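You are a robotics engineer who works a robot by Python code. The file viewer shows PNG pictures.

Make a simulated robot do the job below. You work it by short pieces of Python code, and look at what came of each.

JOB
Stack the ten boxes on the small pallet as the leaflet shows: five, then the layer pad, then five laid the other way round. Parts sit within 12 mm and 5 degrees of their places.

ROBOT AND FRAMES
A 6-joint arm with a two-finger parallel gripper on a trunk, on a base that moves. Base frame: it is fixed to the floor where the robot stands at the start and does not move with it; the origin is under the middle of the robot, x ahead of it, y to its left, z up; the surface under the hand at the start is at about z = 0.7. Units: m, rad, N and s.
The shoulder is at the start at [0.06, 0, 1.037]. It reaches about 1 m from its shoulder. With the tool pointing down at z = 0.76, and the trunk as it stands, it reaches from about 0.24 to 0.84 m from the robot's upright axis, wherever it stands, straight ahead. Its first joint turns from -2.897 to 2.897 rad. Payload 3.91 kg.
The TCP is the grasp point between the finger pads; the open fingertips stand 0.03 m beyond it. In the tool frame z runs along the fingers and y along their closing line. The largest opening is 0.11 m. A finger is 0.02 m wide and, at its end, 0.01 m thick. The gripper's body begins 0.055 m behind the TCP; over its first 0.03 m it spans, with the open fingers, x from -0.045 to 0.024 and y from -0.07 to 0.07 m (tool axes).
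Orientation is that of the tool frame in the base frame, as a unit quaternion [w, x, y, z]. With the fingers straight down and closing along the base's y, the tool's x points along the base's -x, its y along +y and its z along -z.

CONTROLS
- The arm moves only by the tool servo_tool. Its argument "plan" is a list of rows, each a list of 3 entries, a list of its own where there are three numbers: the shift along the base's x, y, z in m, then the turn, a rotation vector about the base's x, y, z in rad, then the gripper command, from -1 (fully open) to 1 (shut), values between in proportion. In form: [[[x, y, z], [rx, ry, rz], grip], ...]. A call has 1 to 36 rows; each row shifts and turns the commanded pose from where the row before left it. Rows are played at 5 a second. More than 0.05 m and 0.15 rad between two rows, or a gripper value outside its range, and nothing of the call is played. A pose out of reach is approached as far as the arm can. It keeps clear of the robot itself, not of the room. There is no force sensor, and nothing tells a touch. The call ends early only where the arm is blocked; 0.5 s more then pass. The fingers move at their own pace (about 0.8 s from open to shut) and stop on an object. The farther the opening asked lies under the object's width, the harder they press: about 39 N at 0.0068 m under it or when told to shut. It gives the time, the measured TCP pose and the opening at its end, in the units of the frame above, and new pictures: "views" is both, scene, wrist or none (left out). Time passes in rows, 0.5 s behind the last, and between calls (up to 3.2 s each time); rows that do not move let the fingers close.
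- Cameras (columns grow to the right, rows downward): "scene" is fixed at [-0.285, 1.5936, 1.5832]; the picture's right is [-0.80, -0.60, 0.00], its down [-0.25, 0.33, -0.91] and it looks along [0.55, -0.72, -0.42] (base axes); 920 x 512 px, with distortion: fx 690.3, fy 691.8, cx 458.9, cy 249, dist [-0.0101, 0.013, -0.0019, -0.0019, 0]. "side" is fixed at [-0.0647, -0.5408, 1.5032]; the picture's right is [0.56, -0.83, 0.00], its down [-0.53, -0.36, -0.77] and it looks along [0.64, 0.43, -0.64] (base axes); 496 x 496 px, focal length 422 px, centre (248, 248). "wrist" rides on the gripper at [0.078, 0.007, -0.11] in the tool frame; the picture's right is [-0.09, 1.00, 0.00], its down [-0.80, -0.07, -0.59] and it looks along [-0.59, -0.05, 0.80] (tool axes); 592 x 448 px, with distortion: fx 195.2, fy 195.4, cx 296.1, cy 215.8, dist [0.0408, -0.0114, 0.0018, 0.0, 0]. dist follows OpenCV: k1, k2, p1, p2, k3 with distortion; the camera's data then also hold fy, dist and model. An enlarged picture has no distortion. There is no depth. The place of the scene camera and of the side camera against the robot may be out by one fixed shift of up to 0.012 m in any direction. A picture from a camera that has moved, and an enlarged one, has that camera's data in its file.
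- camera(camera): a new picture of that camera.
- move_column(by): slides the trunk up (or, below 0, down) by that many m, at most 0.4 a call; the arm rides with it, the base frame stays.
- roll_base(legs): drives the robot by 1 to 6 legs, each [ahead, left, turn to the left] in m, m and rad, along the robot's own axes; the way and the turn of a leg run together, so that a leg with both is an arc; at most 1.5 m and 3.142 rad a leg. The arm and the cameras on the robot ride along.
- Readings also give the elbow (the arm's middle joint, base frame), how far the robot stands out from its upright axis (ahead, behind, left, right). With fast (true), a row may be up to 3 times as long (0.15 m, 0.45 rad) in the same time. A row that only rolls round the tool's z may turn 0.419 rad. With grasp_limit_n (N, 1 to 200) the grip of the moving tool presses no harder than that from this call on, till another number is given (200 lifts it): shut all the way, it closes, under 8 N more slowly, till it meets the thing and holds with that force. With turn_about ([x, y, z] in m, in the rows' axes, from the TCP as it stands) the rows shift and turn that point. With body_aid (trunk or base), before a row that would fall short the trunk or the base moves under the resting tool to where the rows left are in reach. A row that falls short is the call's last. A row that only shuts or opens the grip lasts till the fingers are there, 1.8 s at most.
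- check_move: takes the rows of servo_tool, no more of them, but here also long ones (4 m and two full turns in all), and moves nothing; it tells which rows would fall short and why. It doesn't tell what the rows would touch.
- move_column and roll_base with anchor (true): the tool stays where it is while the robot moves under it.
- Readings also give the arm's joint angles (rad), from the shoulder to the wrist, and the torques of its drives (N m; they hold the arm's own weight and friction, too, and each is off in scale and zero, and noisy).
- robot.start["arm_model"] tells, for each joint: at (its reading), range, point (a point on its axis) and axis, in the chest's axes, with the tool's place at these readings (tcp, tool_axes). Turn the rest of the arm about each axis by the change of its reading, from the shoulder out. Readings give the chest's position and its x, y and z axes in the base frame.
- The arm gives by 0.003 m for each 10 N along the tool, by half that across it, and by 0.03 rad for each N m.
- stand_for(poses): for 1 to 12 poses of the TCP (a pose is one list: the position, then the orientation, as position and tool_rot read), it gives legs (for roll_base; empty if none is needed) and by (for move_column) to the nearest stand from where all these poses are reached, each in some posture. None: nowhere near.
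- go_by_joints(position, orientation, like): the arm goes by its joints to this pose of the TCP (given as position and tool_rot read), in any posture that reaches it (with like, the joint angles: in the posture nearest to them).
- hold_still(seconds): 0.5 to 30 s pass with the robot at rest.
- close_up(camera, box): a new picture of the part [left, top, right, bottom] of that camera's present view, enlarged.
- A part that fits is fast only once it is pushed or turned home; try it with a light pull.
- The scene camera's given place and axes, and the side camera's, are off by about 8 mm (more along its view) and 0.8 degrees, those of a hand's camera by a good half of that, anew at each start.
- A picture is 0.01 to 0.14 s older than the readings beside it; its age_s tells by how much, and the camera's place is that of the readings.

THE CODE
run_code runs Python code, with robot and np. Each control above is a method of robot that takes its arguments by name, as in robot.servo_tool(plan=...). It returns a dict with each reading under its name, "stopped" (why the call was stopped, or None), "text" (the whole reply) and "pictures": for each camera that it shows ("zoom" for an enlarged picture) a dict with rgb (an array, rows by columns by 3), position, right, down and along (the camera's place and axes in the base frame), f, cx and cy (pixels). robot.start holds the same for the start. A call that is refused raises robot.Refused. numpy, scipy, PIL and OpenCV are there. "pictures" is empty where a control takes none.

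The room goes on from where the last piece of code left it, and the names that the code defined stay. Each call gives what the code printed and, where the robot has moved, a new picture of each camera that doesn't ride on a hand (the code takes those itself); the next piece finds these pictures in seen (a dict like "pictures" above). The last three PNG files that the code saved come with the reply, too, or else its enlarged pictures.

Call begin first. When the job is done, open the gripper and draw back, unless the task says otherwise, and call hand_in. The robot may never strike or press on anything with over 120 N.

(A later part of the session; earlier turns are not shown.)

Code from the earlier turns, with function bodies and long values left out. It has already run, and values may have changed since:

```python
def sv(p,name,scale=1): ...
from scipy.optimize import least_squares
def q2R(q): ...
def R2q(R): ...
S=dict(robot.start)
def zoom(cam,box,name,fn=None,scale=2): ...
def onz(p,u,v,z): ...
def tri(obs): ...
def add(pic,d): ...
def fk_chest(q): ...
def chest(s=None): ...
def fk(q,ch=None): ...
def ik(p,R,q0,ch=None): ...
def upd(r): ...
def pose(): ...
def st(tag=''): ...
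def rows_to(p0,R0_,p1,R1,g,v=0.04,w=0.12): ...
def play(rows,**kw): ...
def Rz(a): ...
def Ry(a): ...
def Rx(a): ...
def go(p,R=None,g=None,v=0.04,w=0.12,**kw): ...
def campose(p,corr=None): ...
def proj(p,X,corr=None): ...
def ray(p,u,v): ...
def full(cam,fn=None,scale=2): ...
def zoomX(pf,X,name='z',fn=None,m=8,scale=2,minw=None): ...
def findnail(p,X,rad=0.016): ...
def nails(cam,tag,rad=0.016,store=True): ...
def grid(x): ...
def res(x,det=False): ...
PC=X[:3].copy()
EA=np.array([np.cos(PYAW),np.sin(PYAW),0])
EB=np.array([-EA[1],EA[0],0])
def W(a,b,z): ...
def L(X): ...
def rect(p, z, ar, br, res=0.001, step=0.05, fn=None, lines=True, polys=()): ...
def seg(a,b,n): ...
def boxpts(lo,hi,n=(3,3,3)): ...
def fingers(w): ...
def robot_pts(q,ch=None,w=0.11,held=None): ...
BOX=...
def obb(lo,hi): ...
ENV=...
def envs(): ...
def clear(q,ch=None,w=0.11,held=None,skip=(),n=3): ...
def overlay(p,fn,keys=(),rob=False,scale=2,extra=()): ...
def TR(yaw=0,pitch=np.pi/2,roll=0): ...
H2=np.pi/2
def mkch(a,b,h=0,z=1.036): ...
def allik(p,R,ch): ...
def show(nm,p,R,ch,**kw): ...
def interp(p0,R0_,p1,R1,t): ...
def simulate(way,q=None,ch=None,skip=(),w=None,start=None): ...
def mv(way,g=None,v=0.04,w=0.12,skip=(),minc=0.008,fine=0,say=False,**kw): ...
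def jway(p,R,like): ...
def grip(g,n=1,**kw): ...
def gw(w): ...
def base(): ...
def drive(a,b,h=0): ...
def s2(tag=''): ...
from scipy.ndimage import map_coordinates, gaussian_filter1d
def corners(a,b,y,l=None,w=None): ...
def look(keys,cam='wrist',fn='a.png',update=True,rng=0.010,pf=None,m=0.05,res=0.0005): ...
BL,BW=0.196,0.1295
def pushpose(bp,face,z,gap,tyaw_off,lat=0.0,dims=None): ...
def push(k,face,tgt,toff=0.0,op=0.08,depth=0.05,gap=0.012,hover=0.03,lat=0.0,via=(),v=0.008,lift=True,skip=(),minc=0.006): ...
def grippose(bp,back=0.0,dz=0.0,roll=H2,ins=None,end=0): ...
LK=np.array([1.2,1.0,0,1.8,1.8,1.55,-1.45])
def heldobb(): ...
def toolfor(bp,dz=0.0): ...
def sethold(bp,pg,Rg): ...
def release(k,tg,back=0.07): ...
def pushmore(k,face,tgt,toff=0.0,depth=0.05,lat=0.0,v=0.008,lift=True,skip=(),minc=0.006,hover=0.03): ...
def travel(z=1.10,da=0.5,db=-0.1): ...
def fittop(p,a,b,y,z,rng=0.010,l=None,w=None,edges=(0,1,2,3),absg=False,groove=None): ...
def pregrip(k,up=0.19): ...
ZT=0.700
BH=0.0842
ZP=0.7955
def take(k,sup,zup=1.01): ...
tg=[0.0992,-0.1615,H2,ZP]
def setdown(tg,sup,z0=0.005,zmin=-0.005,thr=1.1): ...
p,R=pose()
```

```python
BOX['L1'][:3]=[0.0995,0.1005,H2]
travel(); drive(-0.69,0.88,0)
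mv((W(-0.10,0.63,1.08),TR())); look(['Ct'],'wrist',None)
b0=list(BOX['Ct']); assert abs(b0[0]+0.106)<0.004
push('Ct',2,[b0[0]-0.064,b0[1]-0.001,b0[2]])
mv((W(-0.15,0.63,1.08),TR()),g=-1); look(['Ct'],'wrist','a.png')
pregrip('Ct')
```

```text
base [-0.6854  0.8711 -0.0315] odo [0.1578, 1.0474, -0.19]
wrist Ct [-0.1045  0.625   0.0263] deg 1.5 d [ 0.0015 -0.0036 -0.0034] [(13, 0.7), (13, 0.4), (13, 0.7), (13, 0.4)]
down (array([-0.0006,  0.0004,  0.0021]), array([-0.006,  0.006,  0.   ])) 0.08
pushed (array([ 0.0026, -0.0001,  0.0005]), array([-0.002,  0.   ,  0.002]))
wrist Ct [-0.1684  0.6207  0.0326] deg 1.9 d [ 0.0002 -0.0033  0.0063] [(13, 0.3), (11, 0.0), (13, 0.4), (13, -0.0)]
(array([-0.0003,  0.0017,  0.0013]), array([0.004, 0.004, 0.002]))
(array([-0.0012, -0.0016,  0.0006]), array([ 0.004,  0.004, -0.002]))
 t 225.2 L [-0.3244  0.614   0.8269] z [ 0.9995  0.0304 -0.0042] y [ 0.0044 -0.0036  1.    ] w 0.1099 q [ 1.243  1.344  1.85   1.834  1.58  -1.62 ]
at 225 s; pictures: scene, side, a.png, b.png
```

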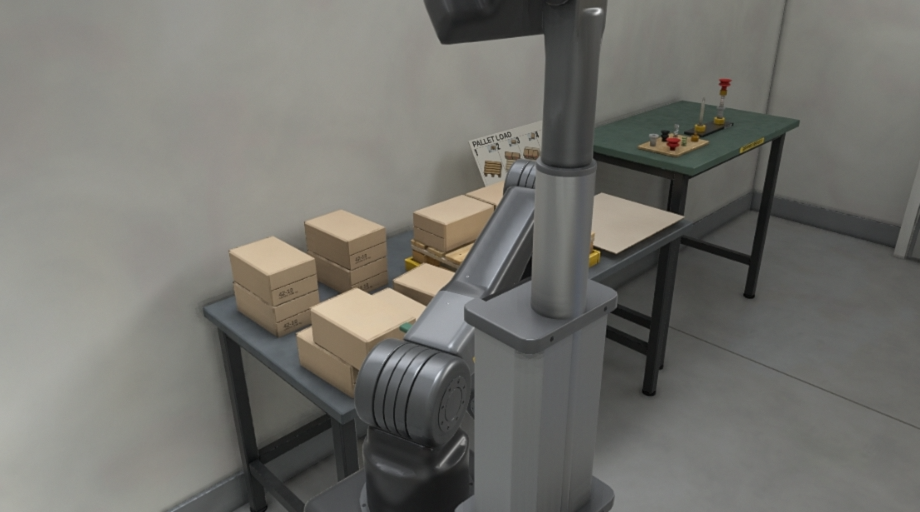

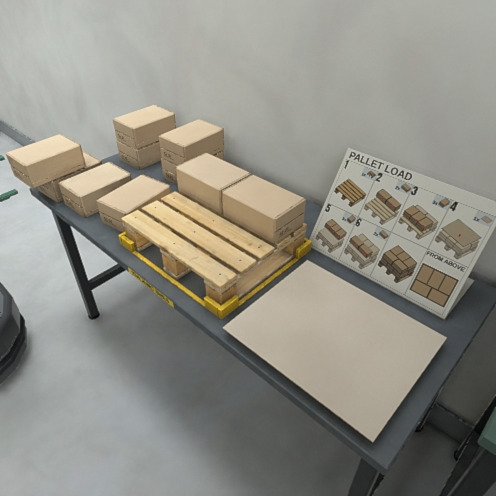

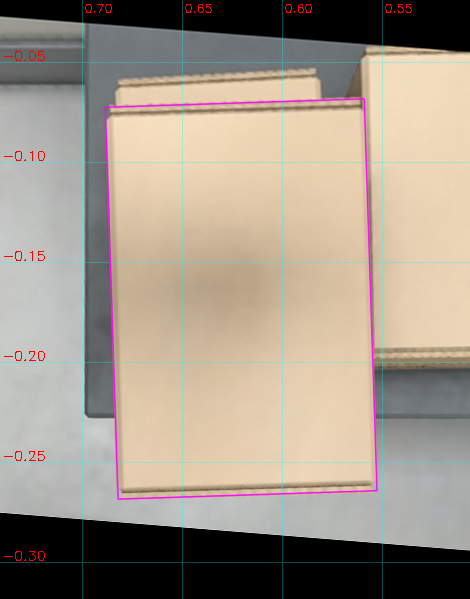

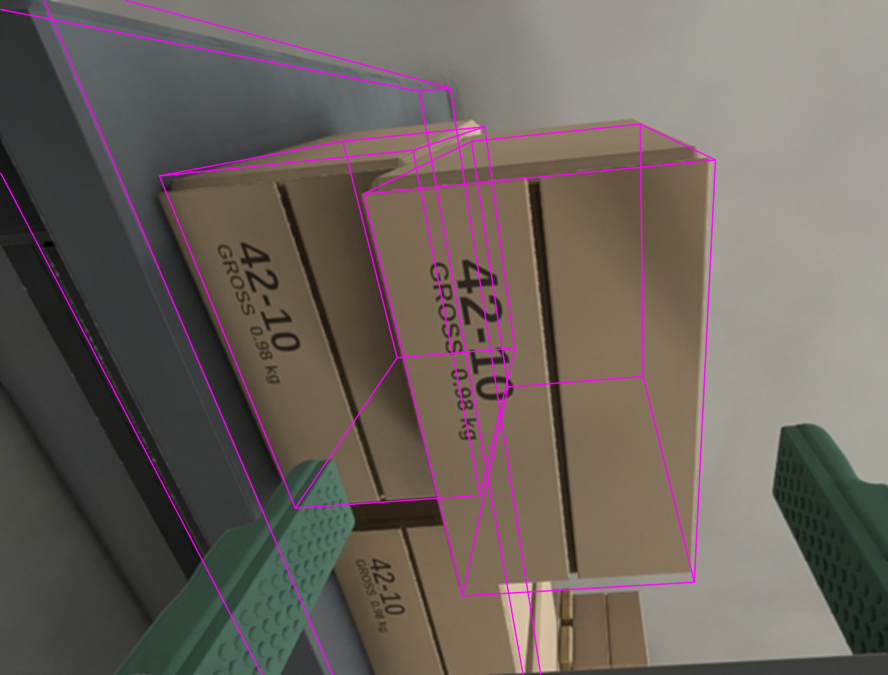

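```python
take('Ct',['Cb'])
drive(-0.68,0.27,0)
tg=[-0.130,0.0,0,ZP]
print(mv([toolfor(tg,0.11),toolfor(tg,0.02)],v=0.02,w=0.08,fine=2,say=True)); s2()
def lookheld(cam,fn='b.png',box=None):
    c,R,h=heldobb(); y=np.arctan2(R[1,0],R[0,0]); pf=full(cam); z=c[2]+BH/2-0.001
    C=corners(c[0],c[1],y); p=zoomX(pf,[W(*q,zz) for q in C for zz in(z,z-0.1)],m=15)
    x,info=fittop(p,c[0],c[1],y,z,0.007); print(cam,'held',x.round(4),'d',(x-[c[0],c[1],y]).round(4),info)
    if fn: overlay(p,fn,[],extra=[heldobb()],scale=1.5)
    return x-[c[0],c[1],y]
lookheld('side'); full('wrist','a.png',2);
```

```text
(array([0.001 , 0.0004, 0.0006]), array([-0.003, -0.001,  0.003]))
w 0.0835
w 0.0836 [-1.03, -24.93, -0.87, 0.16, 0.15, 4.0, -0.22]
 t 233.2 L [-0.2499  0.6181  1.0112] z [0.9994 0.0353 0.0053] y [-0.0055  0.0045  1.    ] w 0.0836 q [ 1.042  0.757  1.958  1.998  1.393 -1.19 ]
base [-0.6837  0.2816 -0.0121] odo [0.0686, 0.4644, -0.17]
{'q': array([ 1.0131,  1.2172,  0.    ,  1.7325,  2.1036,  1.4724, -1.4072]), 'err': np.float64(0.0), 'jump': np.float64(0.07), 'lim': np.float64(0.53), 'cl': [(('finger', 'pallet'), 0.014), (('held', 'pallet'), 0.02), (('held', 'L2'), 0.0654)]}
(array([-0.0009,  0.0004, -0.0001]), array([ 0.001, -0.01 , -0.   ]))
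 t 240.5 L [-0.2104  0.0003  0.8575] z [0.9999 0.0043 0.0098] y [-0.0098 -0.0028  0.9999] w 0.0836 q [ 1.016  1.223  1.738  2.103  1.487 -1.415]
side held [-0.1342 -0.0004  0.0027] d [-0.0033 -0.0007  0.0032] [(0, -4.0), (13, 1.0), (13, -0.2), (13, 0.8)]
at 240 s; pictures: scene, side, b.png, a.png
```

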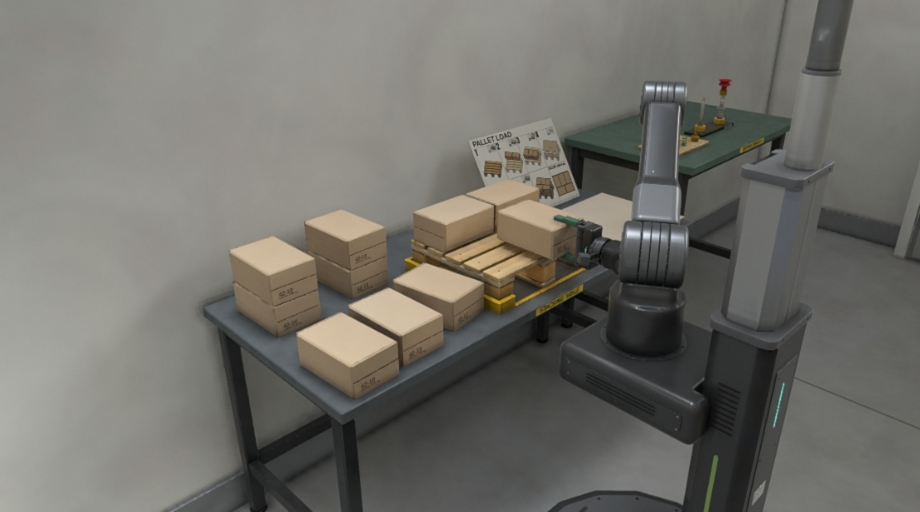

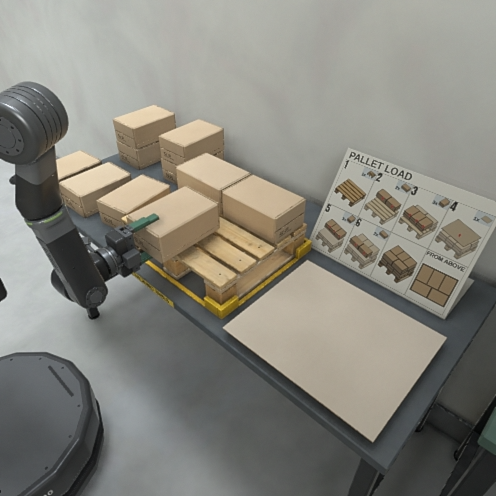

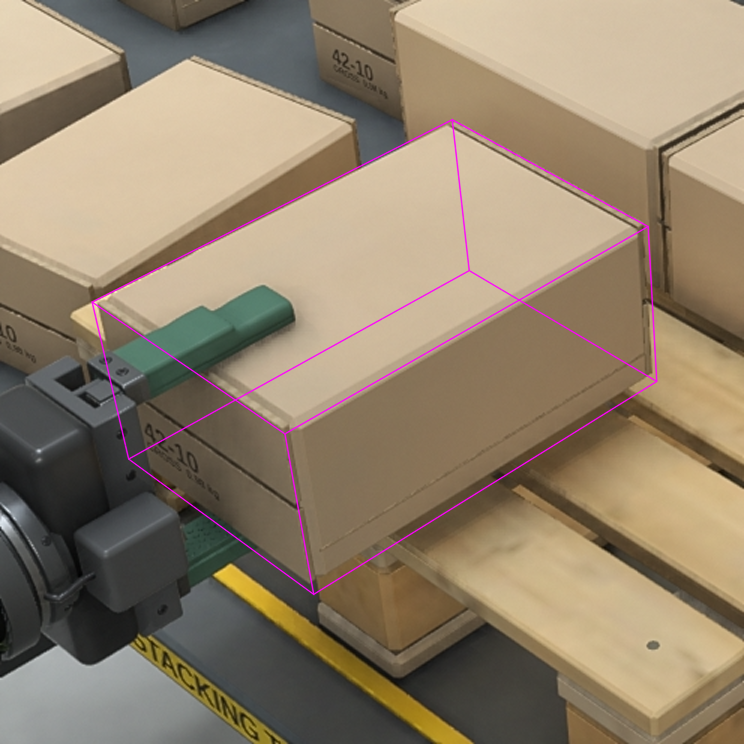

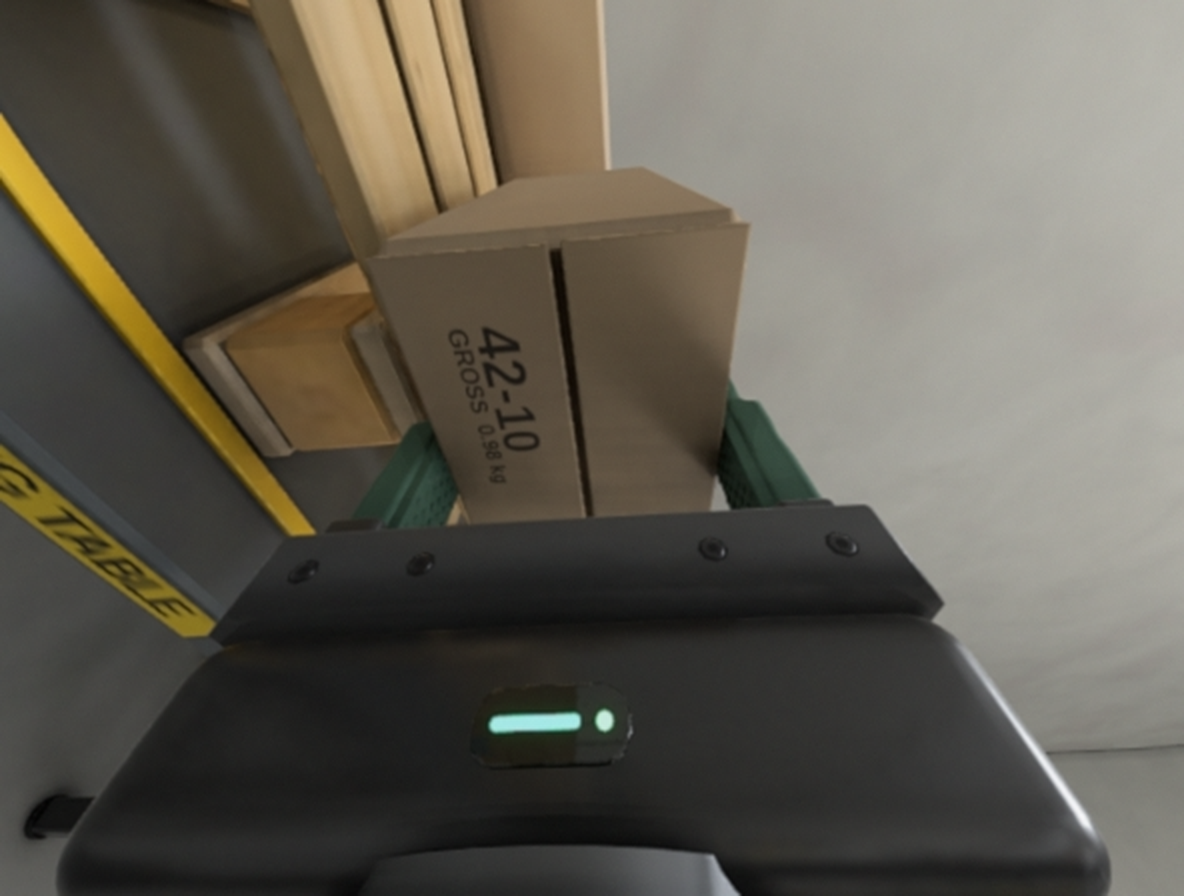

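```python
tg=[-0.128,0.0,0,ZP]
setdown(tg,['pallet']); release('L3',tg)
LV0=np.array([0.3,0.6,0,1.3,0,1.2,-0.3])
def tovert(a,b,z=1.08,yaw=0):
    p,R=pose(); mv((np.array([p[0],p[1],max(p[2],z-0.03)]),R),minc=0.008)
    mv(jway(W(a,b,z),TR(yaw),LV0),v=0.045,w=0.14,minc=0.015)
tovert(-0.12,0.0)
look(['L3'],'wrist','a.png')
push('L3',0,[BOX['L3'][0]+0.012,BOX['L3'][1],0],lift=False); print(S['joint torques'])
look(['L3'],'side','b.png',update=False);
```

```text
(array([-0.0003,  0.0002,  0.0003]), array([-0.   , -0.004, -0.004]))
setdown [(0.0029, 0.25), (0.0002, 0.2), (0.0005, 1.48)]
wrist L3 [-0.126   0.002  -0.0009] deg -0.1 d [ 0.002   0.002  -0.0009] [(13, 0.3), (4, -3.0), (13, 0.3), (5, -2.5)]
down (array([-0.0003,  0.003 ,  0.0008]), array([ 0.004, -0.   ,  0.001])) 0.08
pushed (array([-0.0007, -0.0011, -0.0006]), array([-0.002, -0.006,  0.   ]))
[-2.69, -20.63, -0.48, -7.04, -0.55, -0.85, -0.23]
side L3 [-0.1174  0.0023  0.0039] deg 0.2 d [-0.0033  0.0003  0.0039] [(0, 0.0), (5, 1.2), (13, -0.0), (13, 0.2)]
at 259 s; pictures: scene, side, a.png, b.png
```

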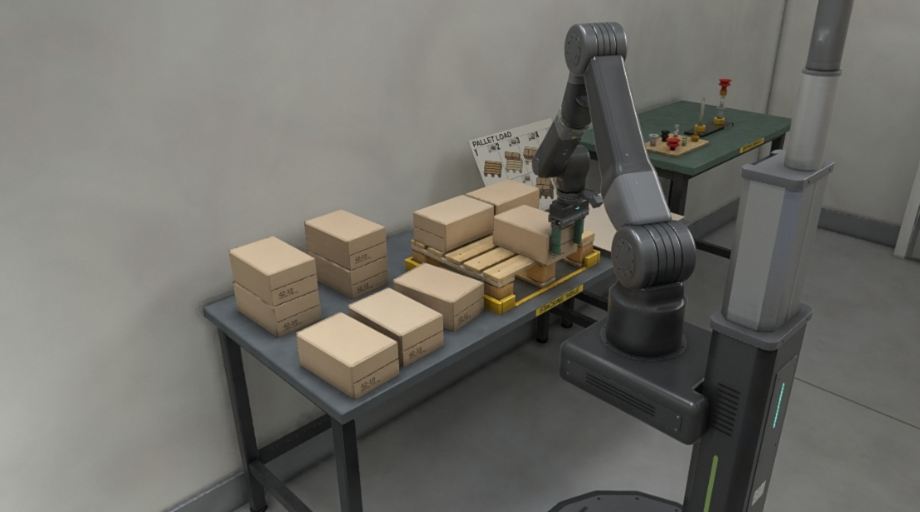

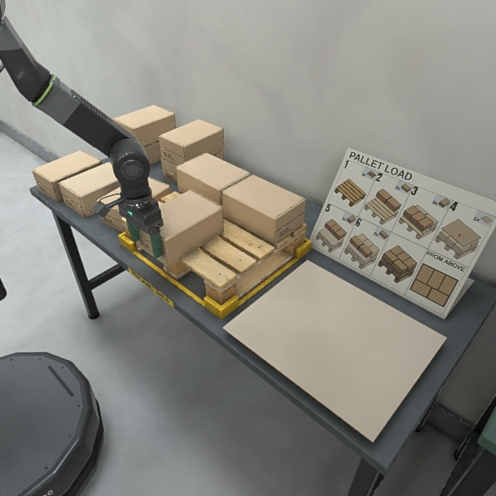

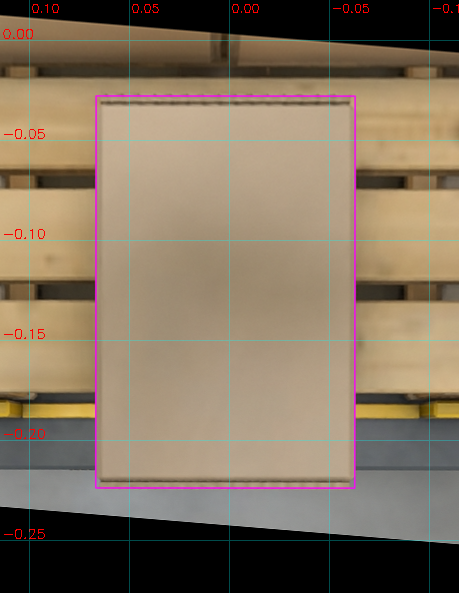

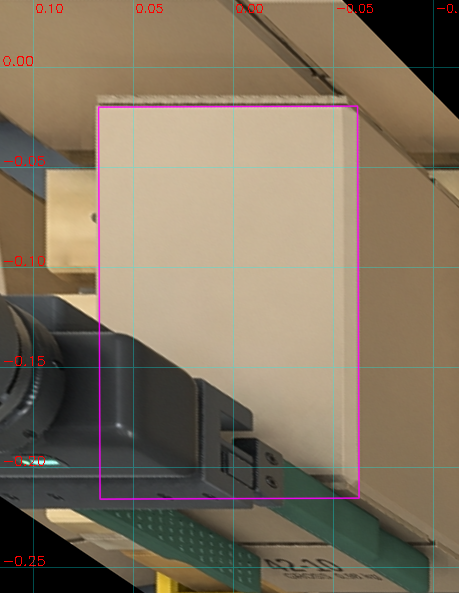

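```python
pushmore('L3',0,[-0.0662,0.0003,0])
mv((W(-0.06,0.0,1.08),TR()),g=-1); look(['L3'],'wrist','a.png')
travel(); drive(-0.70,0.58,0)
mv((W(-0.06,0.39,1.03),TR())); look(['Ab','Bb'],'wrist','b.png');
```

```text
pushed (array([ 0.0002, -0.0004, -0.0009]), array([-0.004,  0.002,  0.   ]))
wrist L3 [-0.0664  0.0017  0.0029] deg 0.2 d [-0.0002  0.0014  0.0029] [(13, 0.5), (5, -2.5), (13, 0.5), (8, -2.4)]
base [-0.7007  0.5868 -0.0068] odo [0.0988, 0.7655, -0.163]
wrist Ab [-0.055   0.3059  0.1523] deg 8.7 d [-0.002   0.0019 -0.0077] [(13, -0.0), (13, 0.0), (13, -0.0), (11, 0.1)]
wrist Bb [-0.0905  0.4756  0.0181] deg 1.0 d [-0.0015 -0.0004  0.0381] [(13, -0.1), (13, 0.1), (13, -0.1), (13, 0.1)]
at 269 s; pictures: scene, side, a.png, b.png
```

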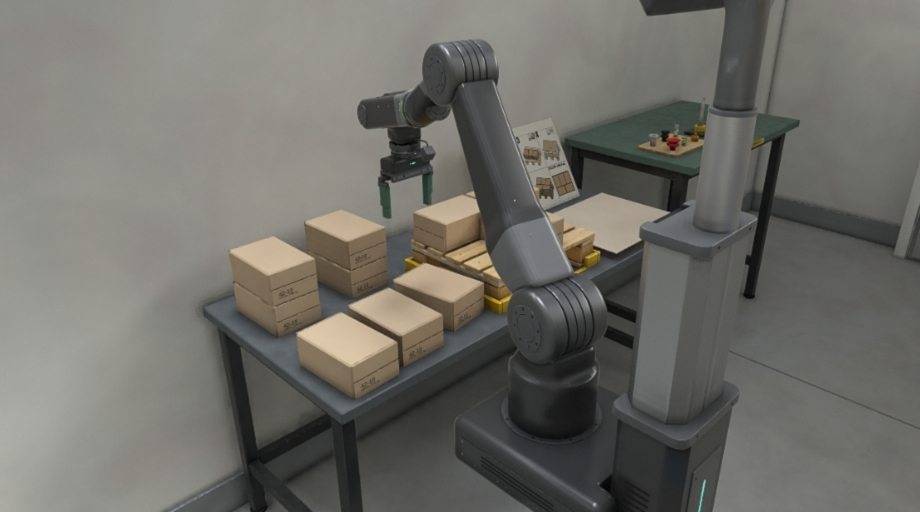

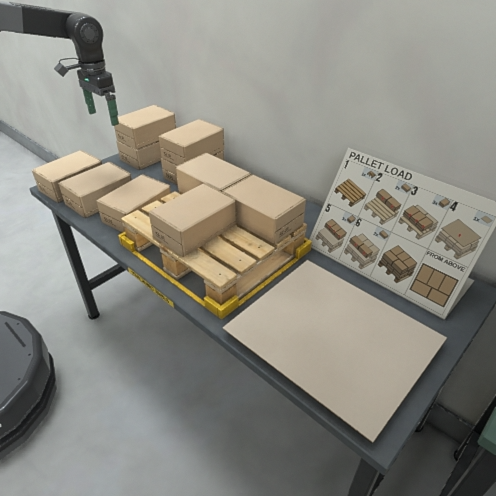

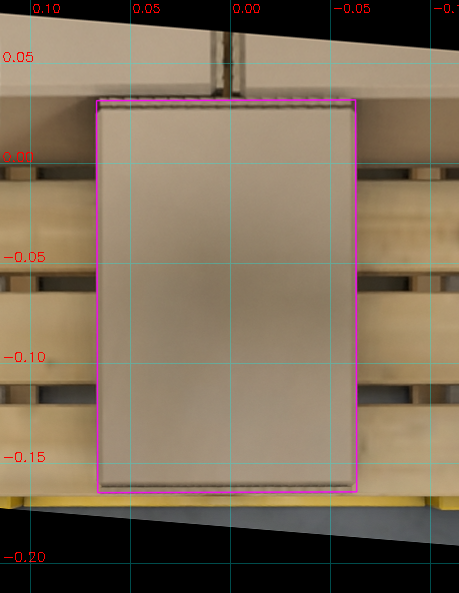

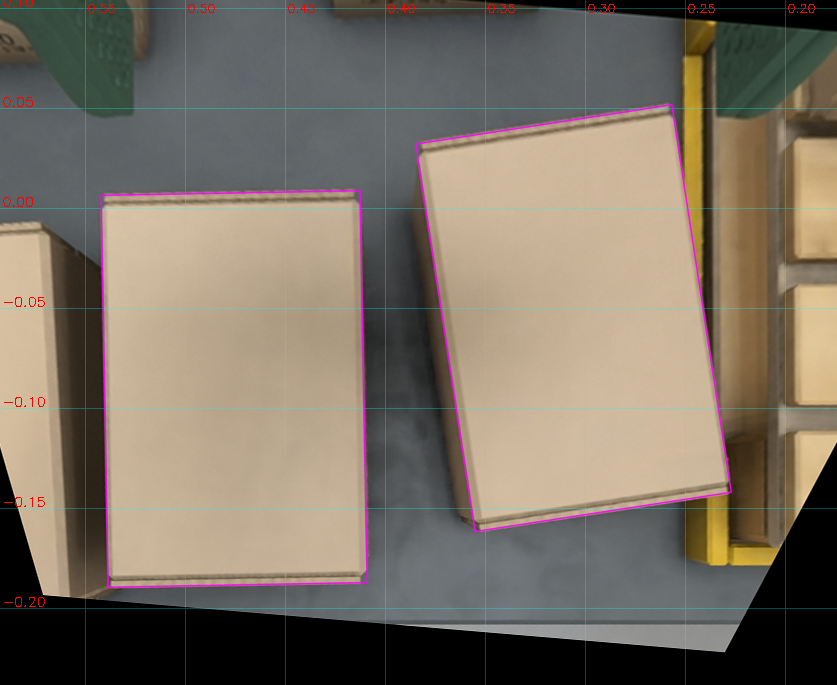

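```python
push('Ab',2,[-0.189,0.308,0.02],via=[[-0.10,0.307,0.10]])
mv((W(-0.17,0.31,1.00),TR()),g=-1); look(['Ab'],'wrist','a.png')
pregrip('Ab',0.25)
```

```text
down (array([-0.0001, -0.0003, -0.0005]), array([-0.002,  0.   ,  0.002])) 0.08
pushed (array([0.0018, 0.0023, 0.0001]), array([-0.002, -0.004,  0.006]))
wrist Ab [-0.1901  0.3067  0.029 ] deg 1.7 d [-0.0011 -0.0013  0.009 ] [(13, 0.3), (11, 0.2), (13, 0.3), (13, 0.2)]
(array([-0.0035,  0.0006,  0.0004]), array([ 0.   , -0.   , -0.003]))
(array([ 0.0019, -0.0023, -0.0001]), array([ 0.005,  0.001, -0.006]))
 t 290.3 L [-0.3431  0.2999  0.742 ] z [ 0.9997  0.0233 -0.0013] y [ 0.0014 -0.0049  1.    ] w 0.1101 q [ 1.306  1.539  1.63   1.805  1.576 -1.597]
at 290 s; pictures: scene, side, a.png, b.png
```

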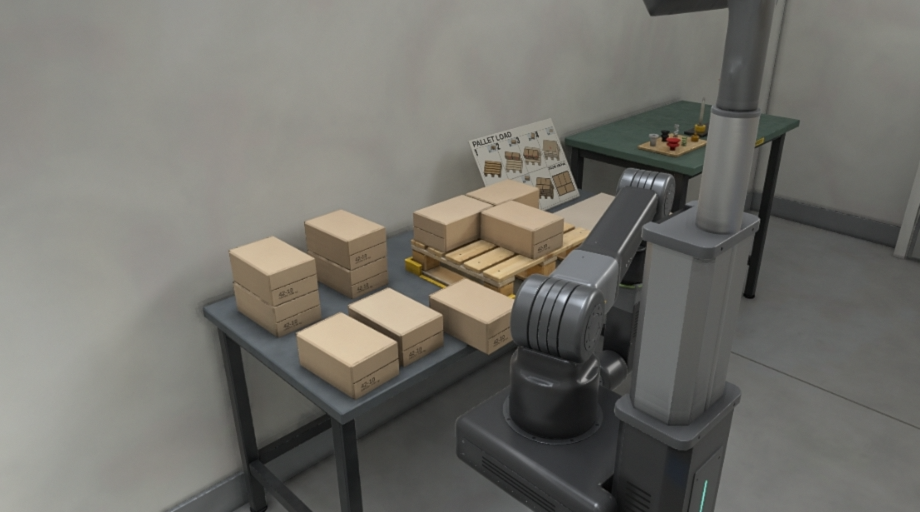

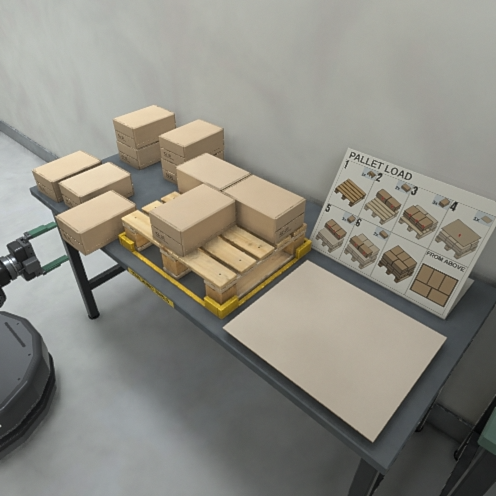

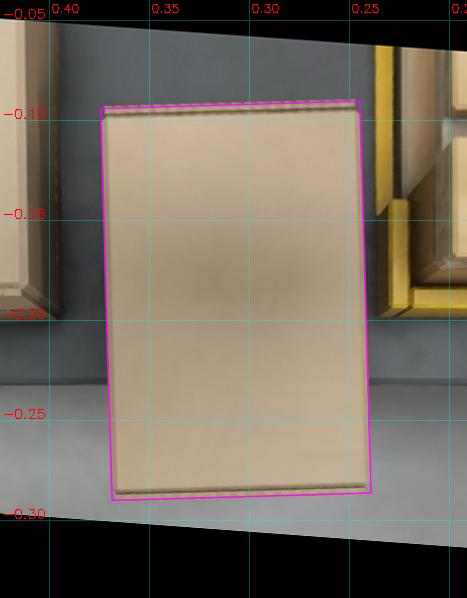

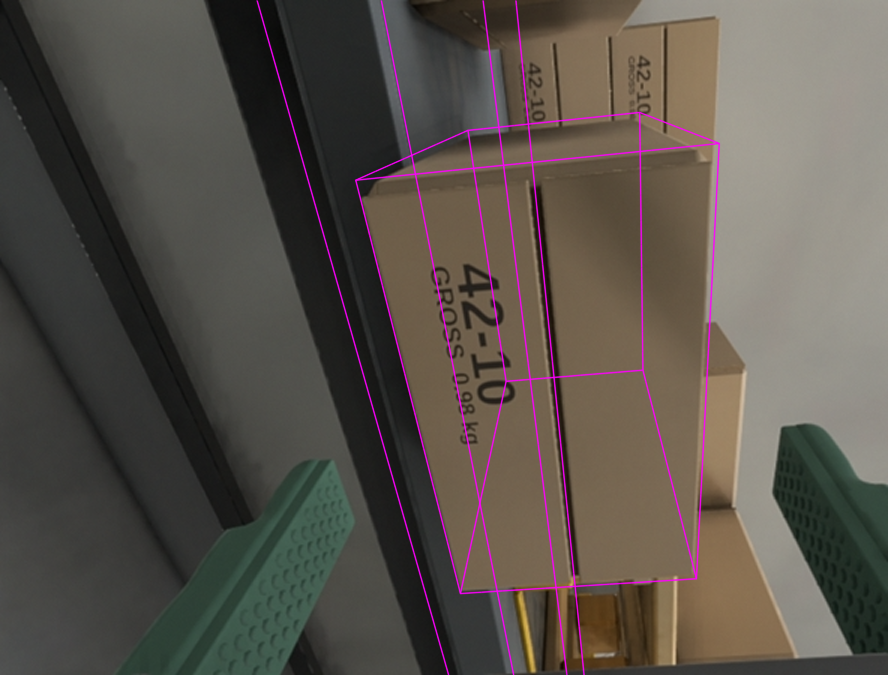

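```python
take('Ab',['table'])
drive(-0.68,0.14,0)
tg=[-0.128,-0.136,0,ZP]
print(mv(toolfor(tg,0.11),v=0.02,w=0.08,fine=2,say=True)); s2()
lookheld('side','b.png'); full('wrist','a.png',2);
```

```text
(array([0.0006, 0.0027, 0.0007]), array([-0.001,  0.007, -0.002]))
w 0.0833
w 0.0834 [-1.43, -25.93, -0.71, 0.49, 0.1, 3.98, -0.19]
 t 298.6 L [-0.2709  0.3075  1.0099] z [0.9993 0.0343 0.012 ] y [-0.0119 -0.0012  0.9999] w 0.0834 q [ 1.114  0.771  1.901  1.951  1.398 -1.134]
base [-0.6825  0.1445 -0.0167] odo [0.0458, 0.3316, -0.176]
{'q': array([ 0.9968,  0.9655,  0.    ,  1.8318,  2.1012,  1.3913, -1.2764]), 'err': np.float64(0.0), 'jump': np.float64(0.05), 'lim': np.float64(0.61), 'cl': [(('held', 'L3'), 0.027), (('finger', 'L3'), 0.063), (('held', 'L2'), 0.0687)]}
(array([-0.    , -0.003 , -0.0015]), array([ 0.005, -0.001,  0.001]))
 t 304.1 L [-0.2072 -0.1359  0.9461] z [1.     0.0014 0.0006] y [-0.0006 -0.0051  1.    ] w 0.0834 q [ 1.     0.965  1.829  2.096  1.393 -1.269]
side held [-0.1291 -0.1395  0.0044] d [-0.001  -0.0005  0.0033] [(0, -3.8), (8, 1.3), (13, -0.1), (13, 0.3)]
at 304 s; pictures: scene, side, b.png, a.png
```

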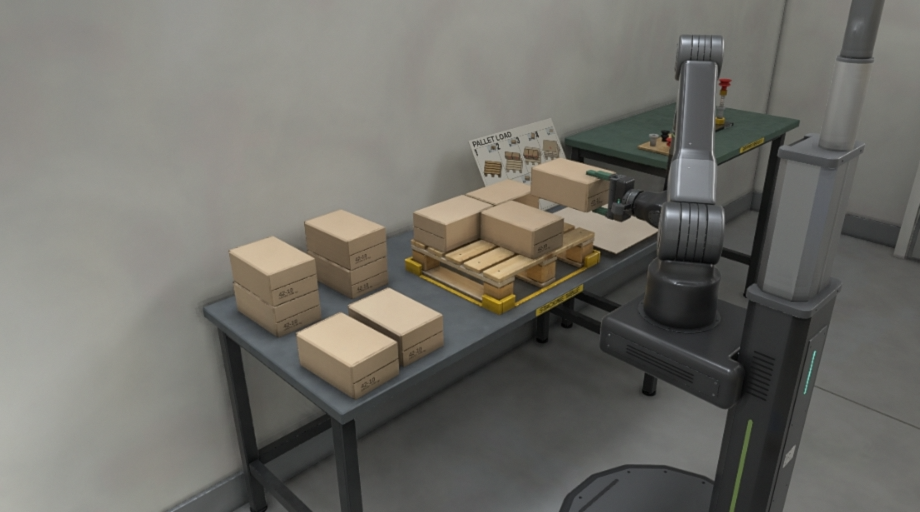

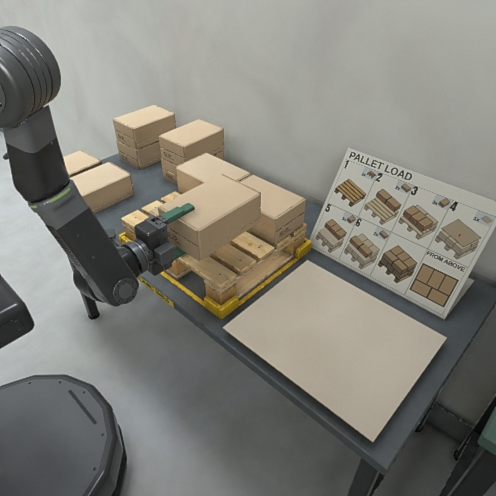

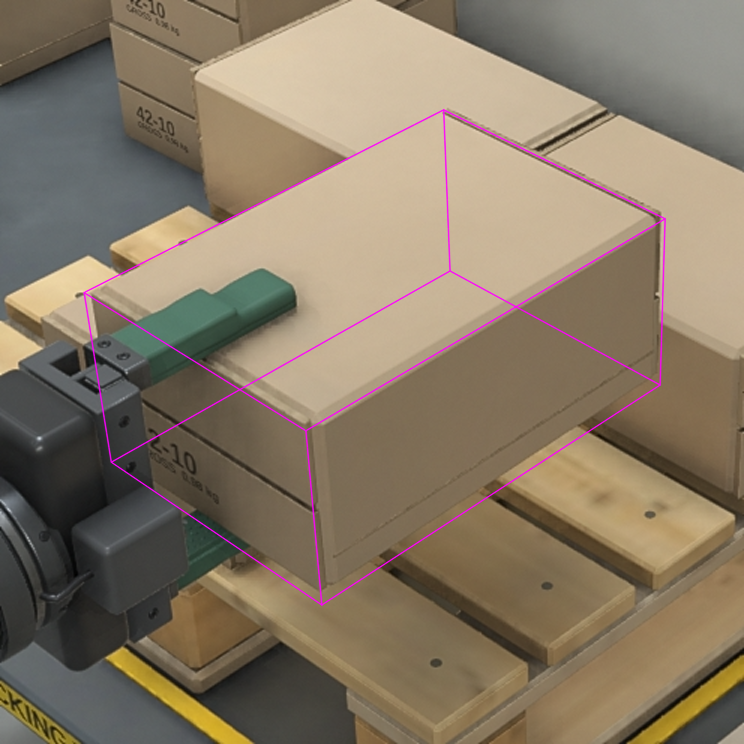

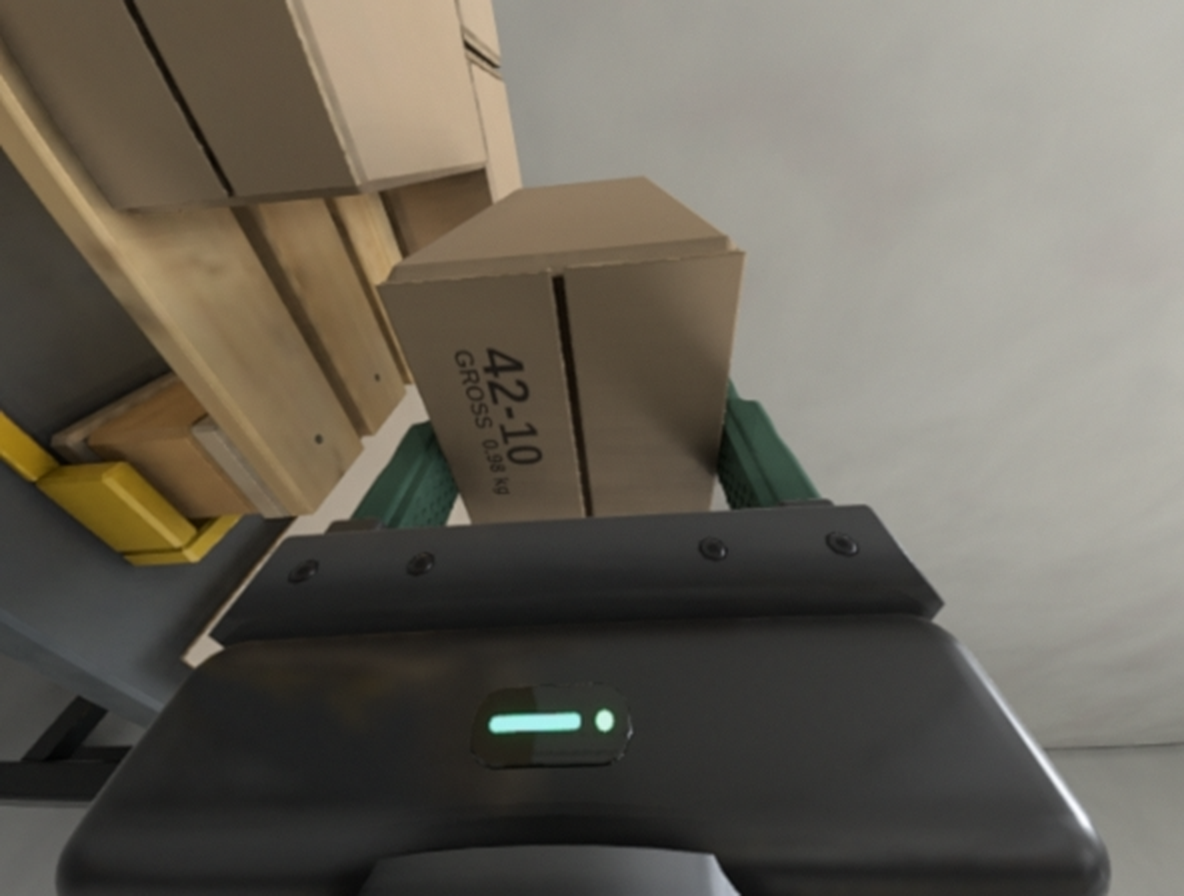

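```python
tg=[-0.128,-0.1355,0,ZP]
print(mv([toolfor([tg[0],tg[1]-0.003,0,ZP],0.09),toolfor([tg[0],tg[1]-0.003,0,ZP],0.015)],v=0.012,fine=1,minc=0.005))
setdown(tg,['pallet']); release('L4',tg)
tovert(-0.12,-0.12)
look(['L4'],'wrist','a.png',rng=0.007)
look(['L4'],'scene',None,update=False,rng=0.007);look(['L4'],'side',None,update=False,rng=0.007);
```

```text
(array([-0.0003, -0.0015, -0.0001]), array([-0.004, -0.002,  0.002]))
(array([0.0015, 0.0011, 0.0008]), array([-0.005,  0.001,  0.003]))
setdown [(0.0032, 0.06), (0.0019, 0.16), (0.0003, 0.54), (-0.0001, 1.98)]
wrist L4 [-0.1256 -0.1388  0.0059] deg 0.3 d [ 0.0024 -0.0033  0.0059] [(13, 0.3), (13, 0.3), (13, 0.3), (13, 0.3)]
scene L4 [-0.1229 -0.1374  0.0015] deg 0.1 d [ 0.0027  0.0014 -0.0044] [(13, 0.0), (13, 0.0), (3, -3.6), (0, 4.8)]
side L4 [-0.1252 -0.1373  0.0039] deg 0.2 d [ 0.0004  0.0015 -0.002 ] [(13, -0.2), (13, 0.3), (0, -4.3), (13, 0.3)]
at 320 s; pictures: scene, side, a.png
```

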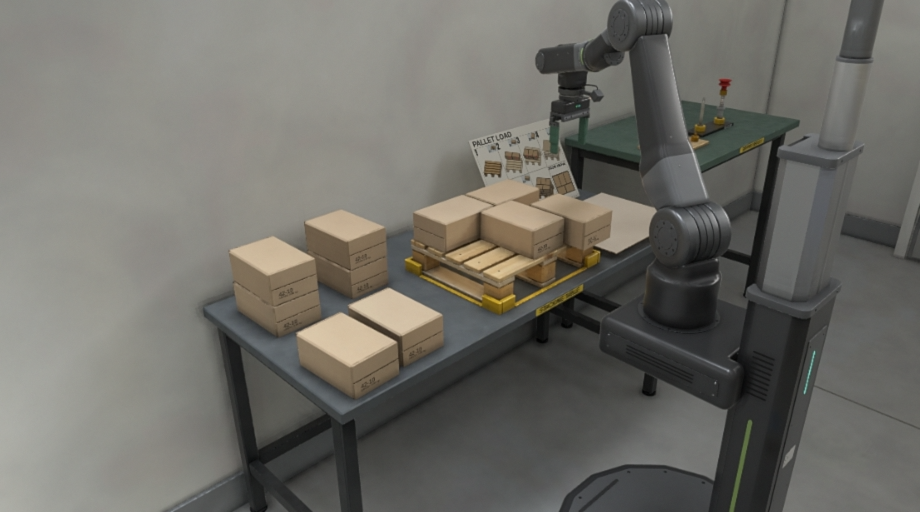

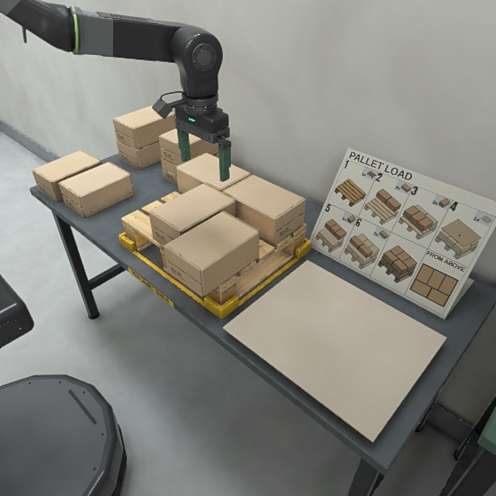

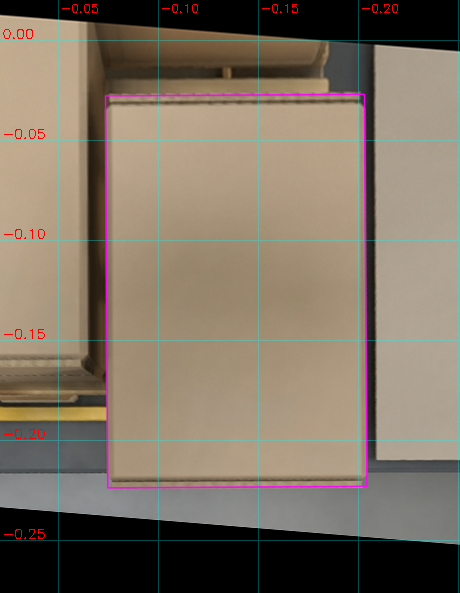

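```python
BOX['L4'][:3]=[-0.1255,-0.138,0.004]
push('L4',0,[-0.0662,-0.1315,0])
mv((W(-0.06,-0.10,1.10),TR()),g=-1); look(['L4','L3'],'wrist','a.png',rng=0.007)
travel(); drive(-0.70,0.75,0)
mv((W(-0.08,0.475,1.00),TR())); look(['Bb'],'wrist',None)
push('Bb',2,[-0.189,0.474,0.01])
mv((W(-0.17,0.475,1.00),TR()),g=-1); look(['Bb'],'wrist',None)
pregrip('Bb',0.25)
```

```text
down (array([ 0.0006, -0.0022,  0.0007]), array([ 0.002,  0.002, -0.002])) 0.0801
pushed (array([ 0.0014,  0.0033, -0.0009]), array([0.002, 0.002, 0.   ]))
wrist L4 [-0.0655 -0.1291  0.0028] deg 0.2 d [0.0007 0.0024 0.0028] [(13, -0.2), (13, -0.3), (13, -0.2), (13, -0.3)]
wrist L3 [-0.0661  0.0018  0.0013] deg 0.1 d [ 0.0002  0.0001 -0.0017] [(13, -0.2), (13, -2.2), (11, -0.3), (13, -0.5)]
base [-0.6944  0.7448 -0.0345] odo [0.1285, 0.9264, -0.199]
wrist Bb [-0.0911  0.4747  0.0151] deg 0.9 d [-0.0006 -0.0009 -0.0029] [(13, 0.0), (13, 0.0), (13, 0.0), (13, 0.0)]
down (array([ 0.0008, -0.0008,  0.001 ]), array([-0.004,  0.006, -0.005])) 0.0799
pushed (array([-0.0005,  0.0031, -0.0004]), array([-0.   , -0.002,  0.   ]))
wrist Bb [-0.1897  0.4744  0.0139] deg 0.8 d [-0.0007  0.0004  0.0039] [(13, 0.0), (11, -0.0), (13, 0.0), (12, 0.0)]
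(array([-0.0039, -0.0025,  0.0009]), array([ 0.   ,  0.002, -0.001]))
(array([ 0.0008, -0.0006,  0.0002]), array([ 0.004, -0.002, -0.004]))
 t 355.9 L [-0.3439  0.4716  0.7423] z [0.9999 0.0103 0.0017] y [-0.0017 -0.0042  1.    ] w 0.1101 q [ 1.283  1.56   1.669  1.81   1.595 -1.655]
at 356 s; pictures: scene, side, a.png, b.png
```

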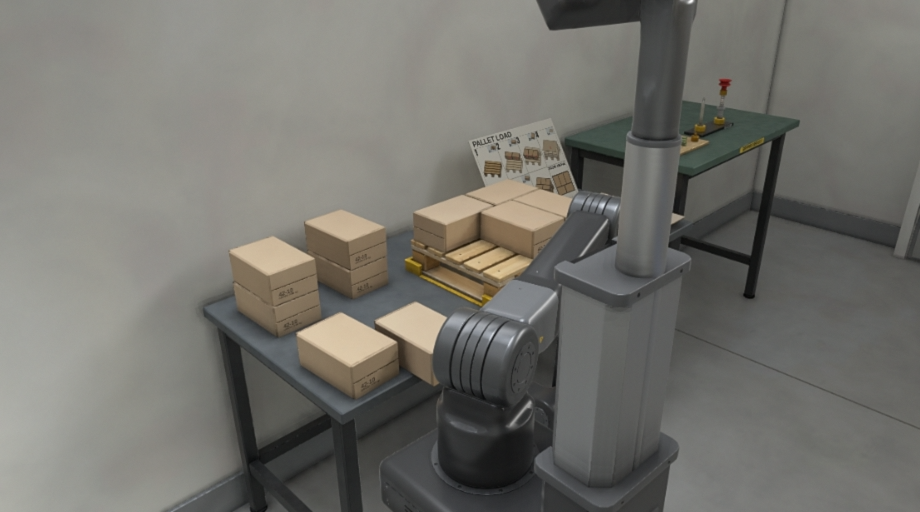

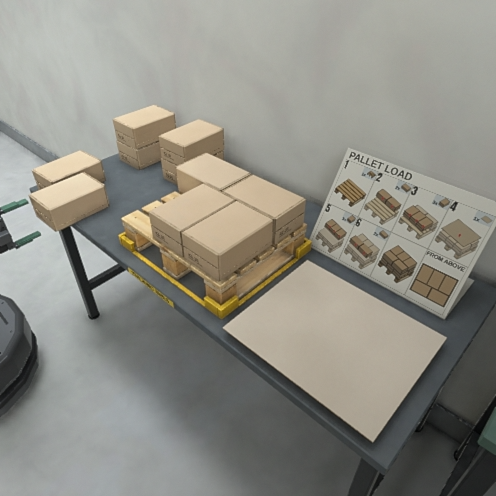

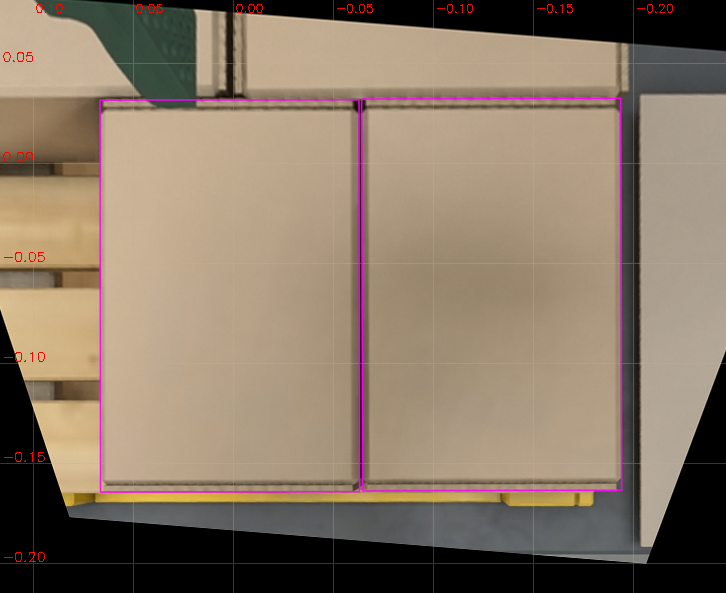

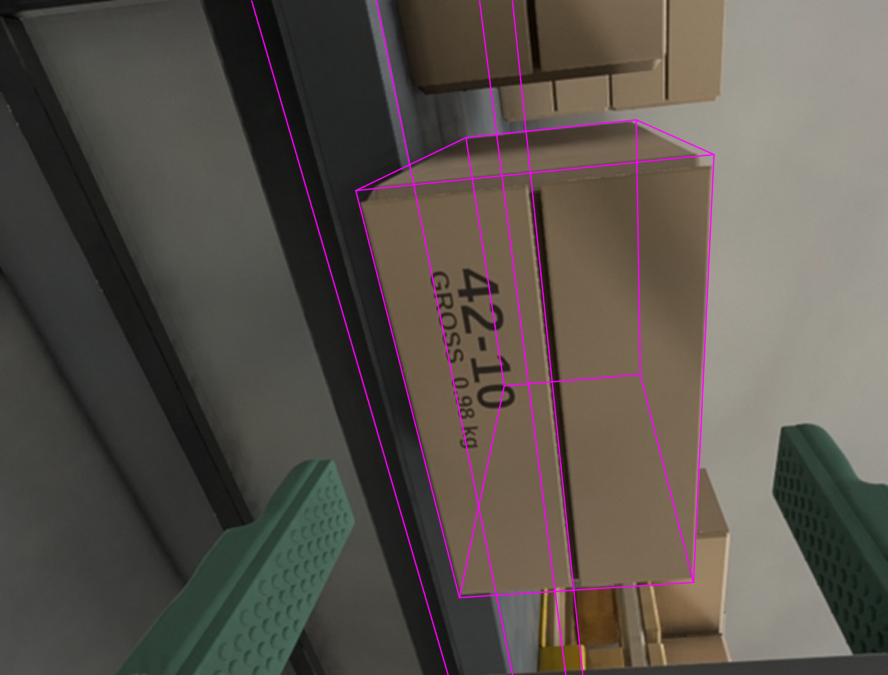

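```python
take('Bb',['table'])
drive(-0.68,0.41,0)
tg=[-0.128,0.139,0,ZP]
print(mv(toolfor([tg[0],tg[1]+0.004,0,ZP],0.11),v=0.02,w=0.08,fine=2,say=True)); s2()
d=lookheld('side',None); assert abs(d[1])<0.004
print(mv(toolfor([tg[0],tg[1]+0.004,0,ZP],0.015),v=0.012,fine=1,minc=0.005))
setdown(tg,['pallet']); release('L5',tg)
tovert(-0.12,0.13)
look(['L5'],'wrist','a.png',rng=0.007)
look(['L5'],'scene',None,update=False,rng=0.007);
```

```text
(array([-0.    , -0.0002,  0.0001]), array([ 0.002,  0.002, -0.002]))
w 0.0833
w 0.0834 [-1.23, -25.78, -0.66, 1.41, -0.17, 3.93, -0.15]
 t 363.6 L [-0.2707  0.473   1.0088] z [ 0.9999  0.0133 -0.0052] y [ 0.0052 -0.0026  1.    ] w 0.0834 q [ 1.084  0.759  1.944  1.97   1.386 -1.169]
base [-0.6819  0.4069 -0.0121] odo [0.0897, 0.5896, -0.167]
{'q': array([ 0.9895,  0.9613,  0.    ,  1.8659,  2.118 ,  1.403 , -1.305 ]), 'err': np.float64(0.0), 'jump': np.float64(0.07), 'lim': np.float64(0.6), 'cl': [(('held', 'L3'), 0.0283), (('finger', 'L3'), 0.0697), (('held', 'L1'), 0.0697)]}
(array([ 0.0017, -0.0018, -0.0014]), array([-0.002,  0.006,  0.001]))
 t 369.2 L [-0.2072  0.141   0.9462] z [ 1.      0.0003 -0.0058] y [0.0058 0.0025 1.    ] w 0.0834 q [ 0.995  0.962  1.864  2.11   1.4   -1.306]
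side held [-0.1266  0.1439  0.0055] d [-0.0003  0.0026  0.0047] [(8, -0.3), (0, 3.1), (2, -3.4), (13, 0.3)]
(array([ 0.0007, -0.0003,  0.0006]), array([-0.004,  0.002,  0.003]))
(array([-0.0014, -0.0011,  0.0006]), array([-0.006, -0.004, -0.001]))
setdown [(0.005, 0.15), (0.0018, 0.1), (-0.0004, 0.63), (-0.0009, 2.81)]
wrist L5 [-0.1293  0.1391 -0.0007] deg -0.0 d [-0.0013  0.0001 -0.0007] [(13, -0.3), (13, -0.2), (13, -0.3), (12, -0.2)]
scene L5 [-0.1254  0.1372  0.0014] deg 0.1 d [ 0.0039 -0.0018  0.0021] [(13, 0.2), (0, 4.1), (8, 0.8), (13, 0.3)]
at 385 s; pictures: scene, side, a.png
```

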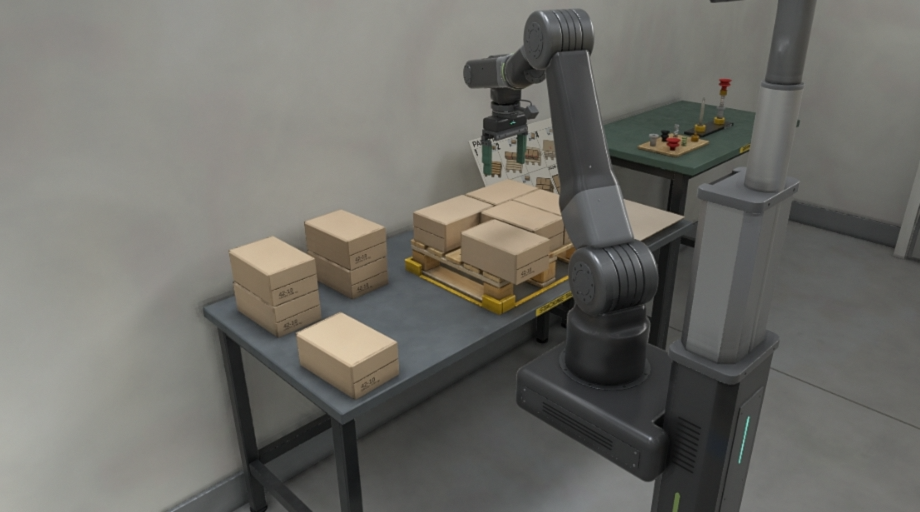

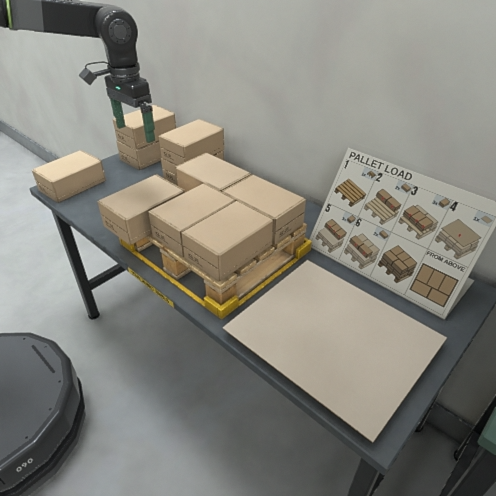

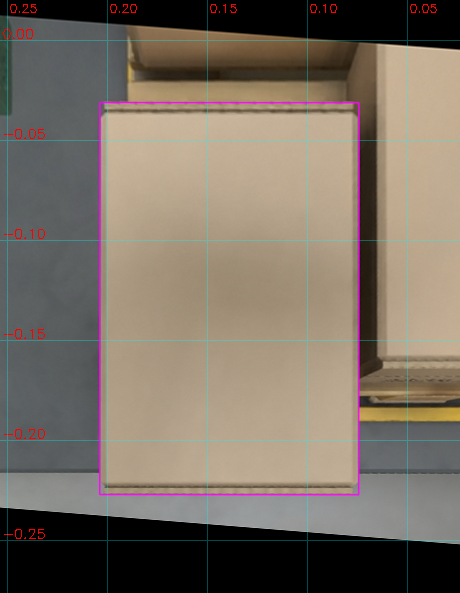

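```python
push('L5',0,[-0.0665,0.1335,0])
mv((W(-0.1,0.2,1.1),TR()),g=-1)
drive(-0.58,0.1,0)
mv((W(0.0,0.0,1.2),TR())); look(['L1','L2','L3','L4','L5'],'wrist','a.png',rng=0.005,update=False)
zoom('side',[110,130,340,340],'z','b.png',1.6); nails('side','chk',0.01,False);
```

```text
down (array([-0.0007, -0.0007, -0.0011]), array([-0.002, -0.006, -0.003])) 0.0799
pushed (array([ 0.0026,  0.0005, -0.0006]), array([-0.001,  0.008, -0.004]))
base [-0.5799  0.0955 -0.0203] odo [0.1406, 0.2664, -0.181]
wrist L1 [0.0998 0.1025 1.5738] deg 90.2 d [0.0003 0.002  0.003 ] [(13, -0.1), (8, -0.5), (13, -0.1), (10, -0.3)]
wrist L2 [ 0.0955 -0.0989  1.5743] deg 90.2 d [-0.0031  0.0003 -0.0037] [(13, -0.4), (12, 0.6), (13, -0.3), (13, 2.1)]
wrist L3 [-0.0654  0.0028  0.001 ] deg 0.1 d [ 0.0008  0.001  -0.0003] [(3, -0.3), (13, -0.1), (13, -0.1), (13, -0.1)]
wrist L4 [-0.0649 -0.1264  0.0023] deg 0.1 d [ 0.0007  0.0027 -0.0005] [(13, -0.3), (4, -2.6), (13, -0.3), (13, -0.3)]
wrist L5 [-0.0641  0.136  -0.0034] deg -0.2 d [ 0.0024  0.0025 -0.0034] [(0, 0.0), (12, 0.1), (13, 0.0), (13, 0.1)]
chk 0 []
at 400 s; pictures: scene, side, a.png, b.png
```

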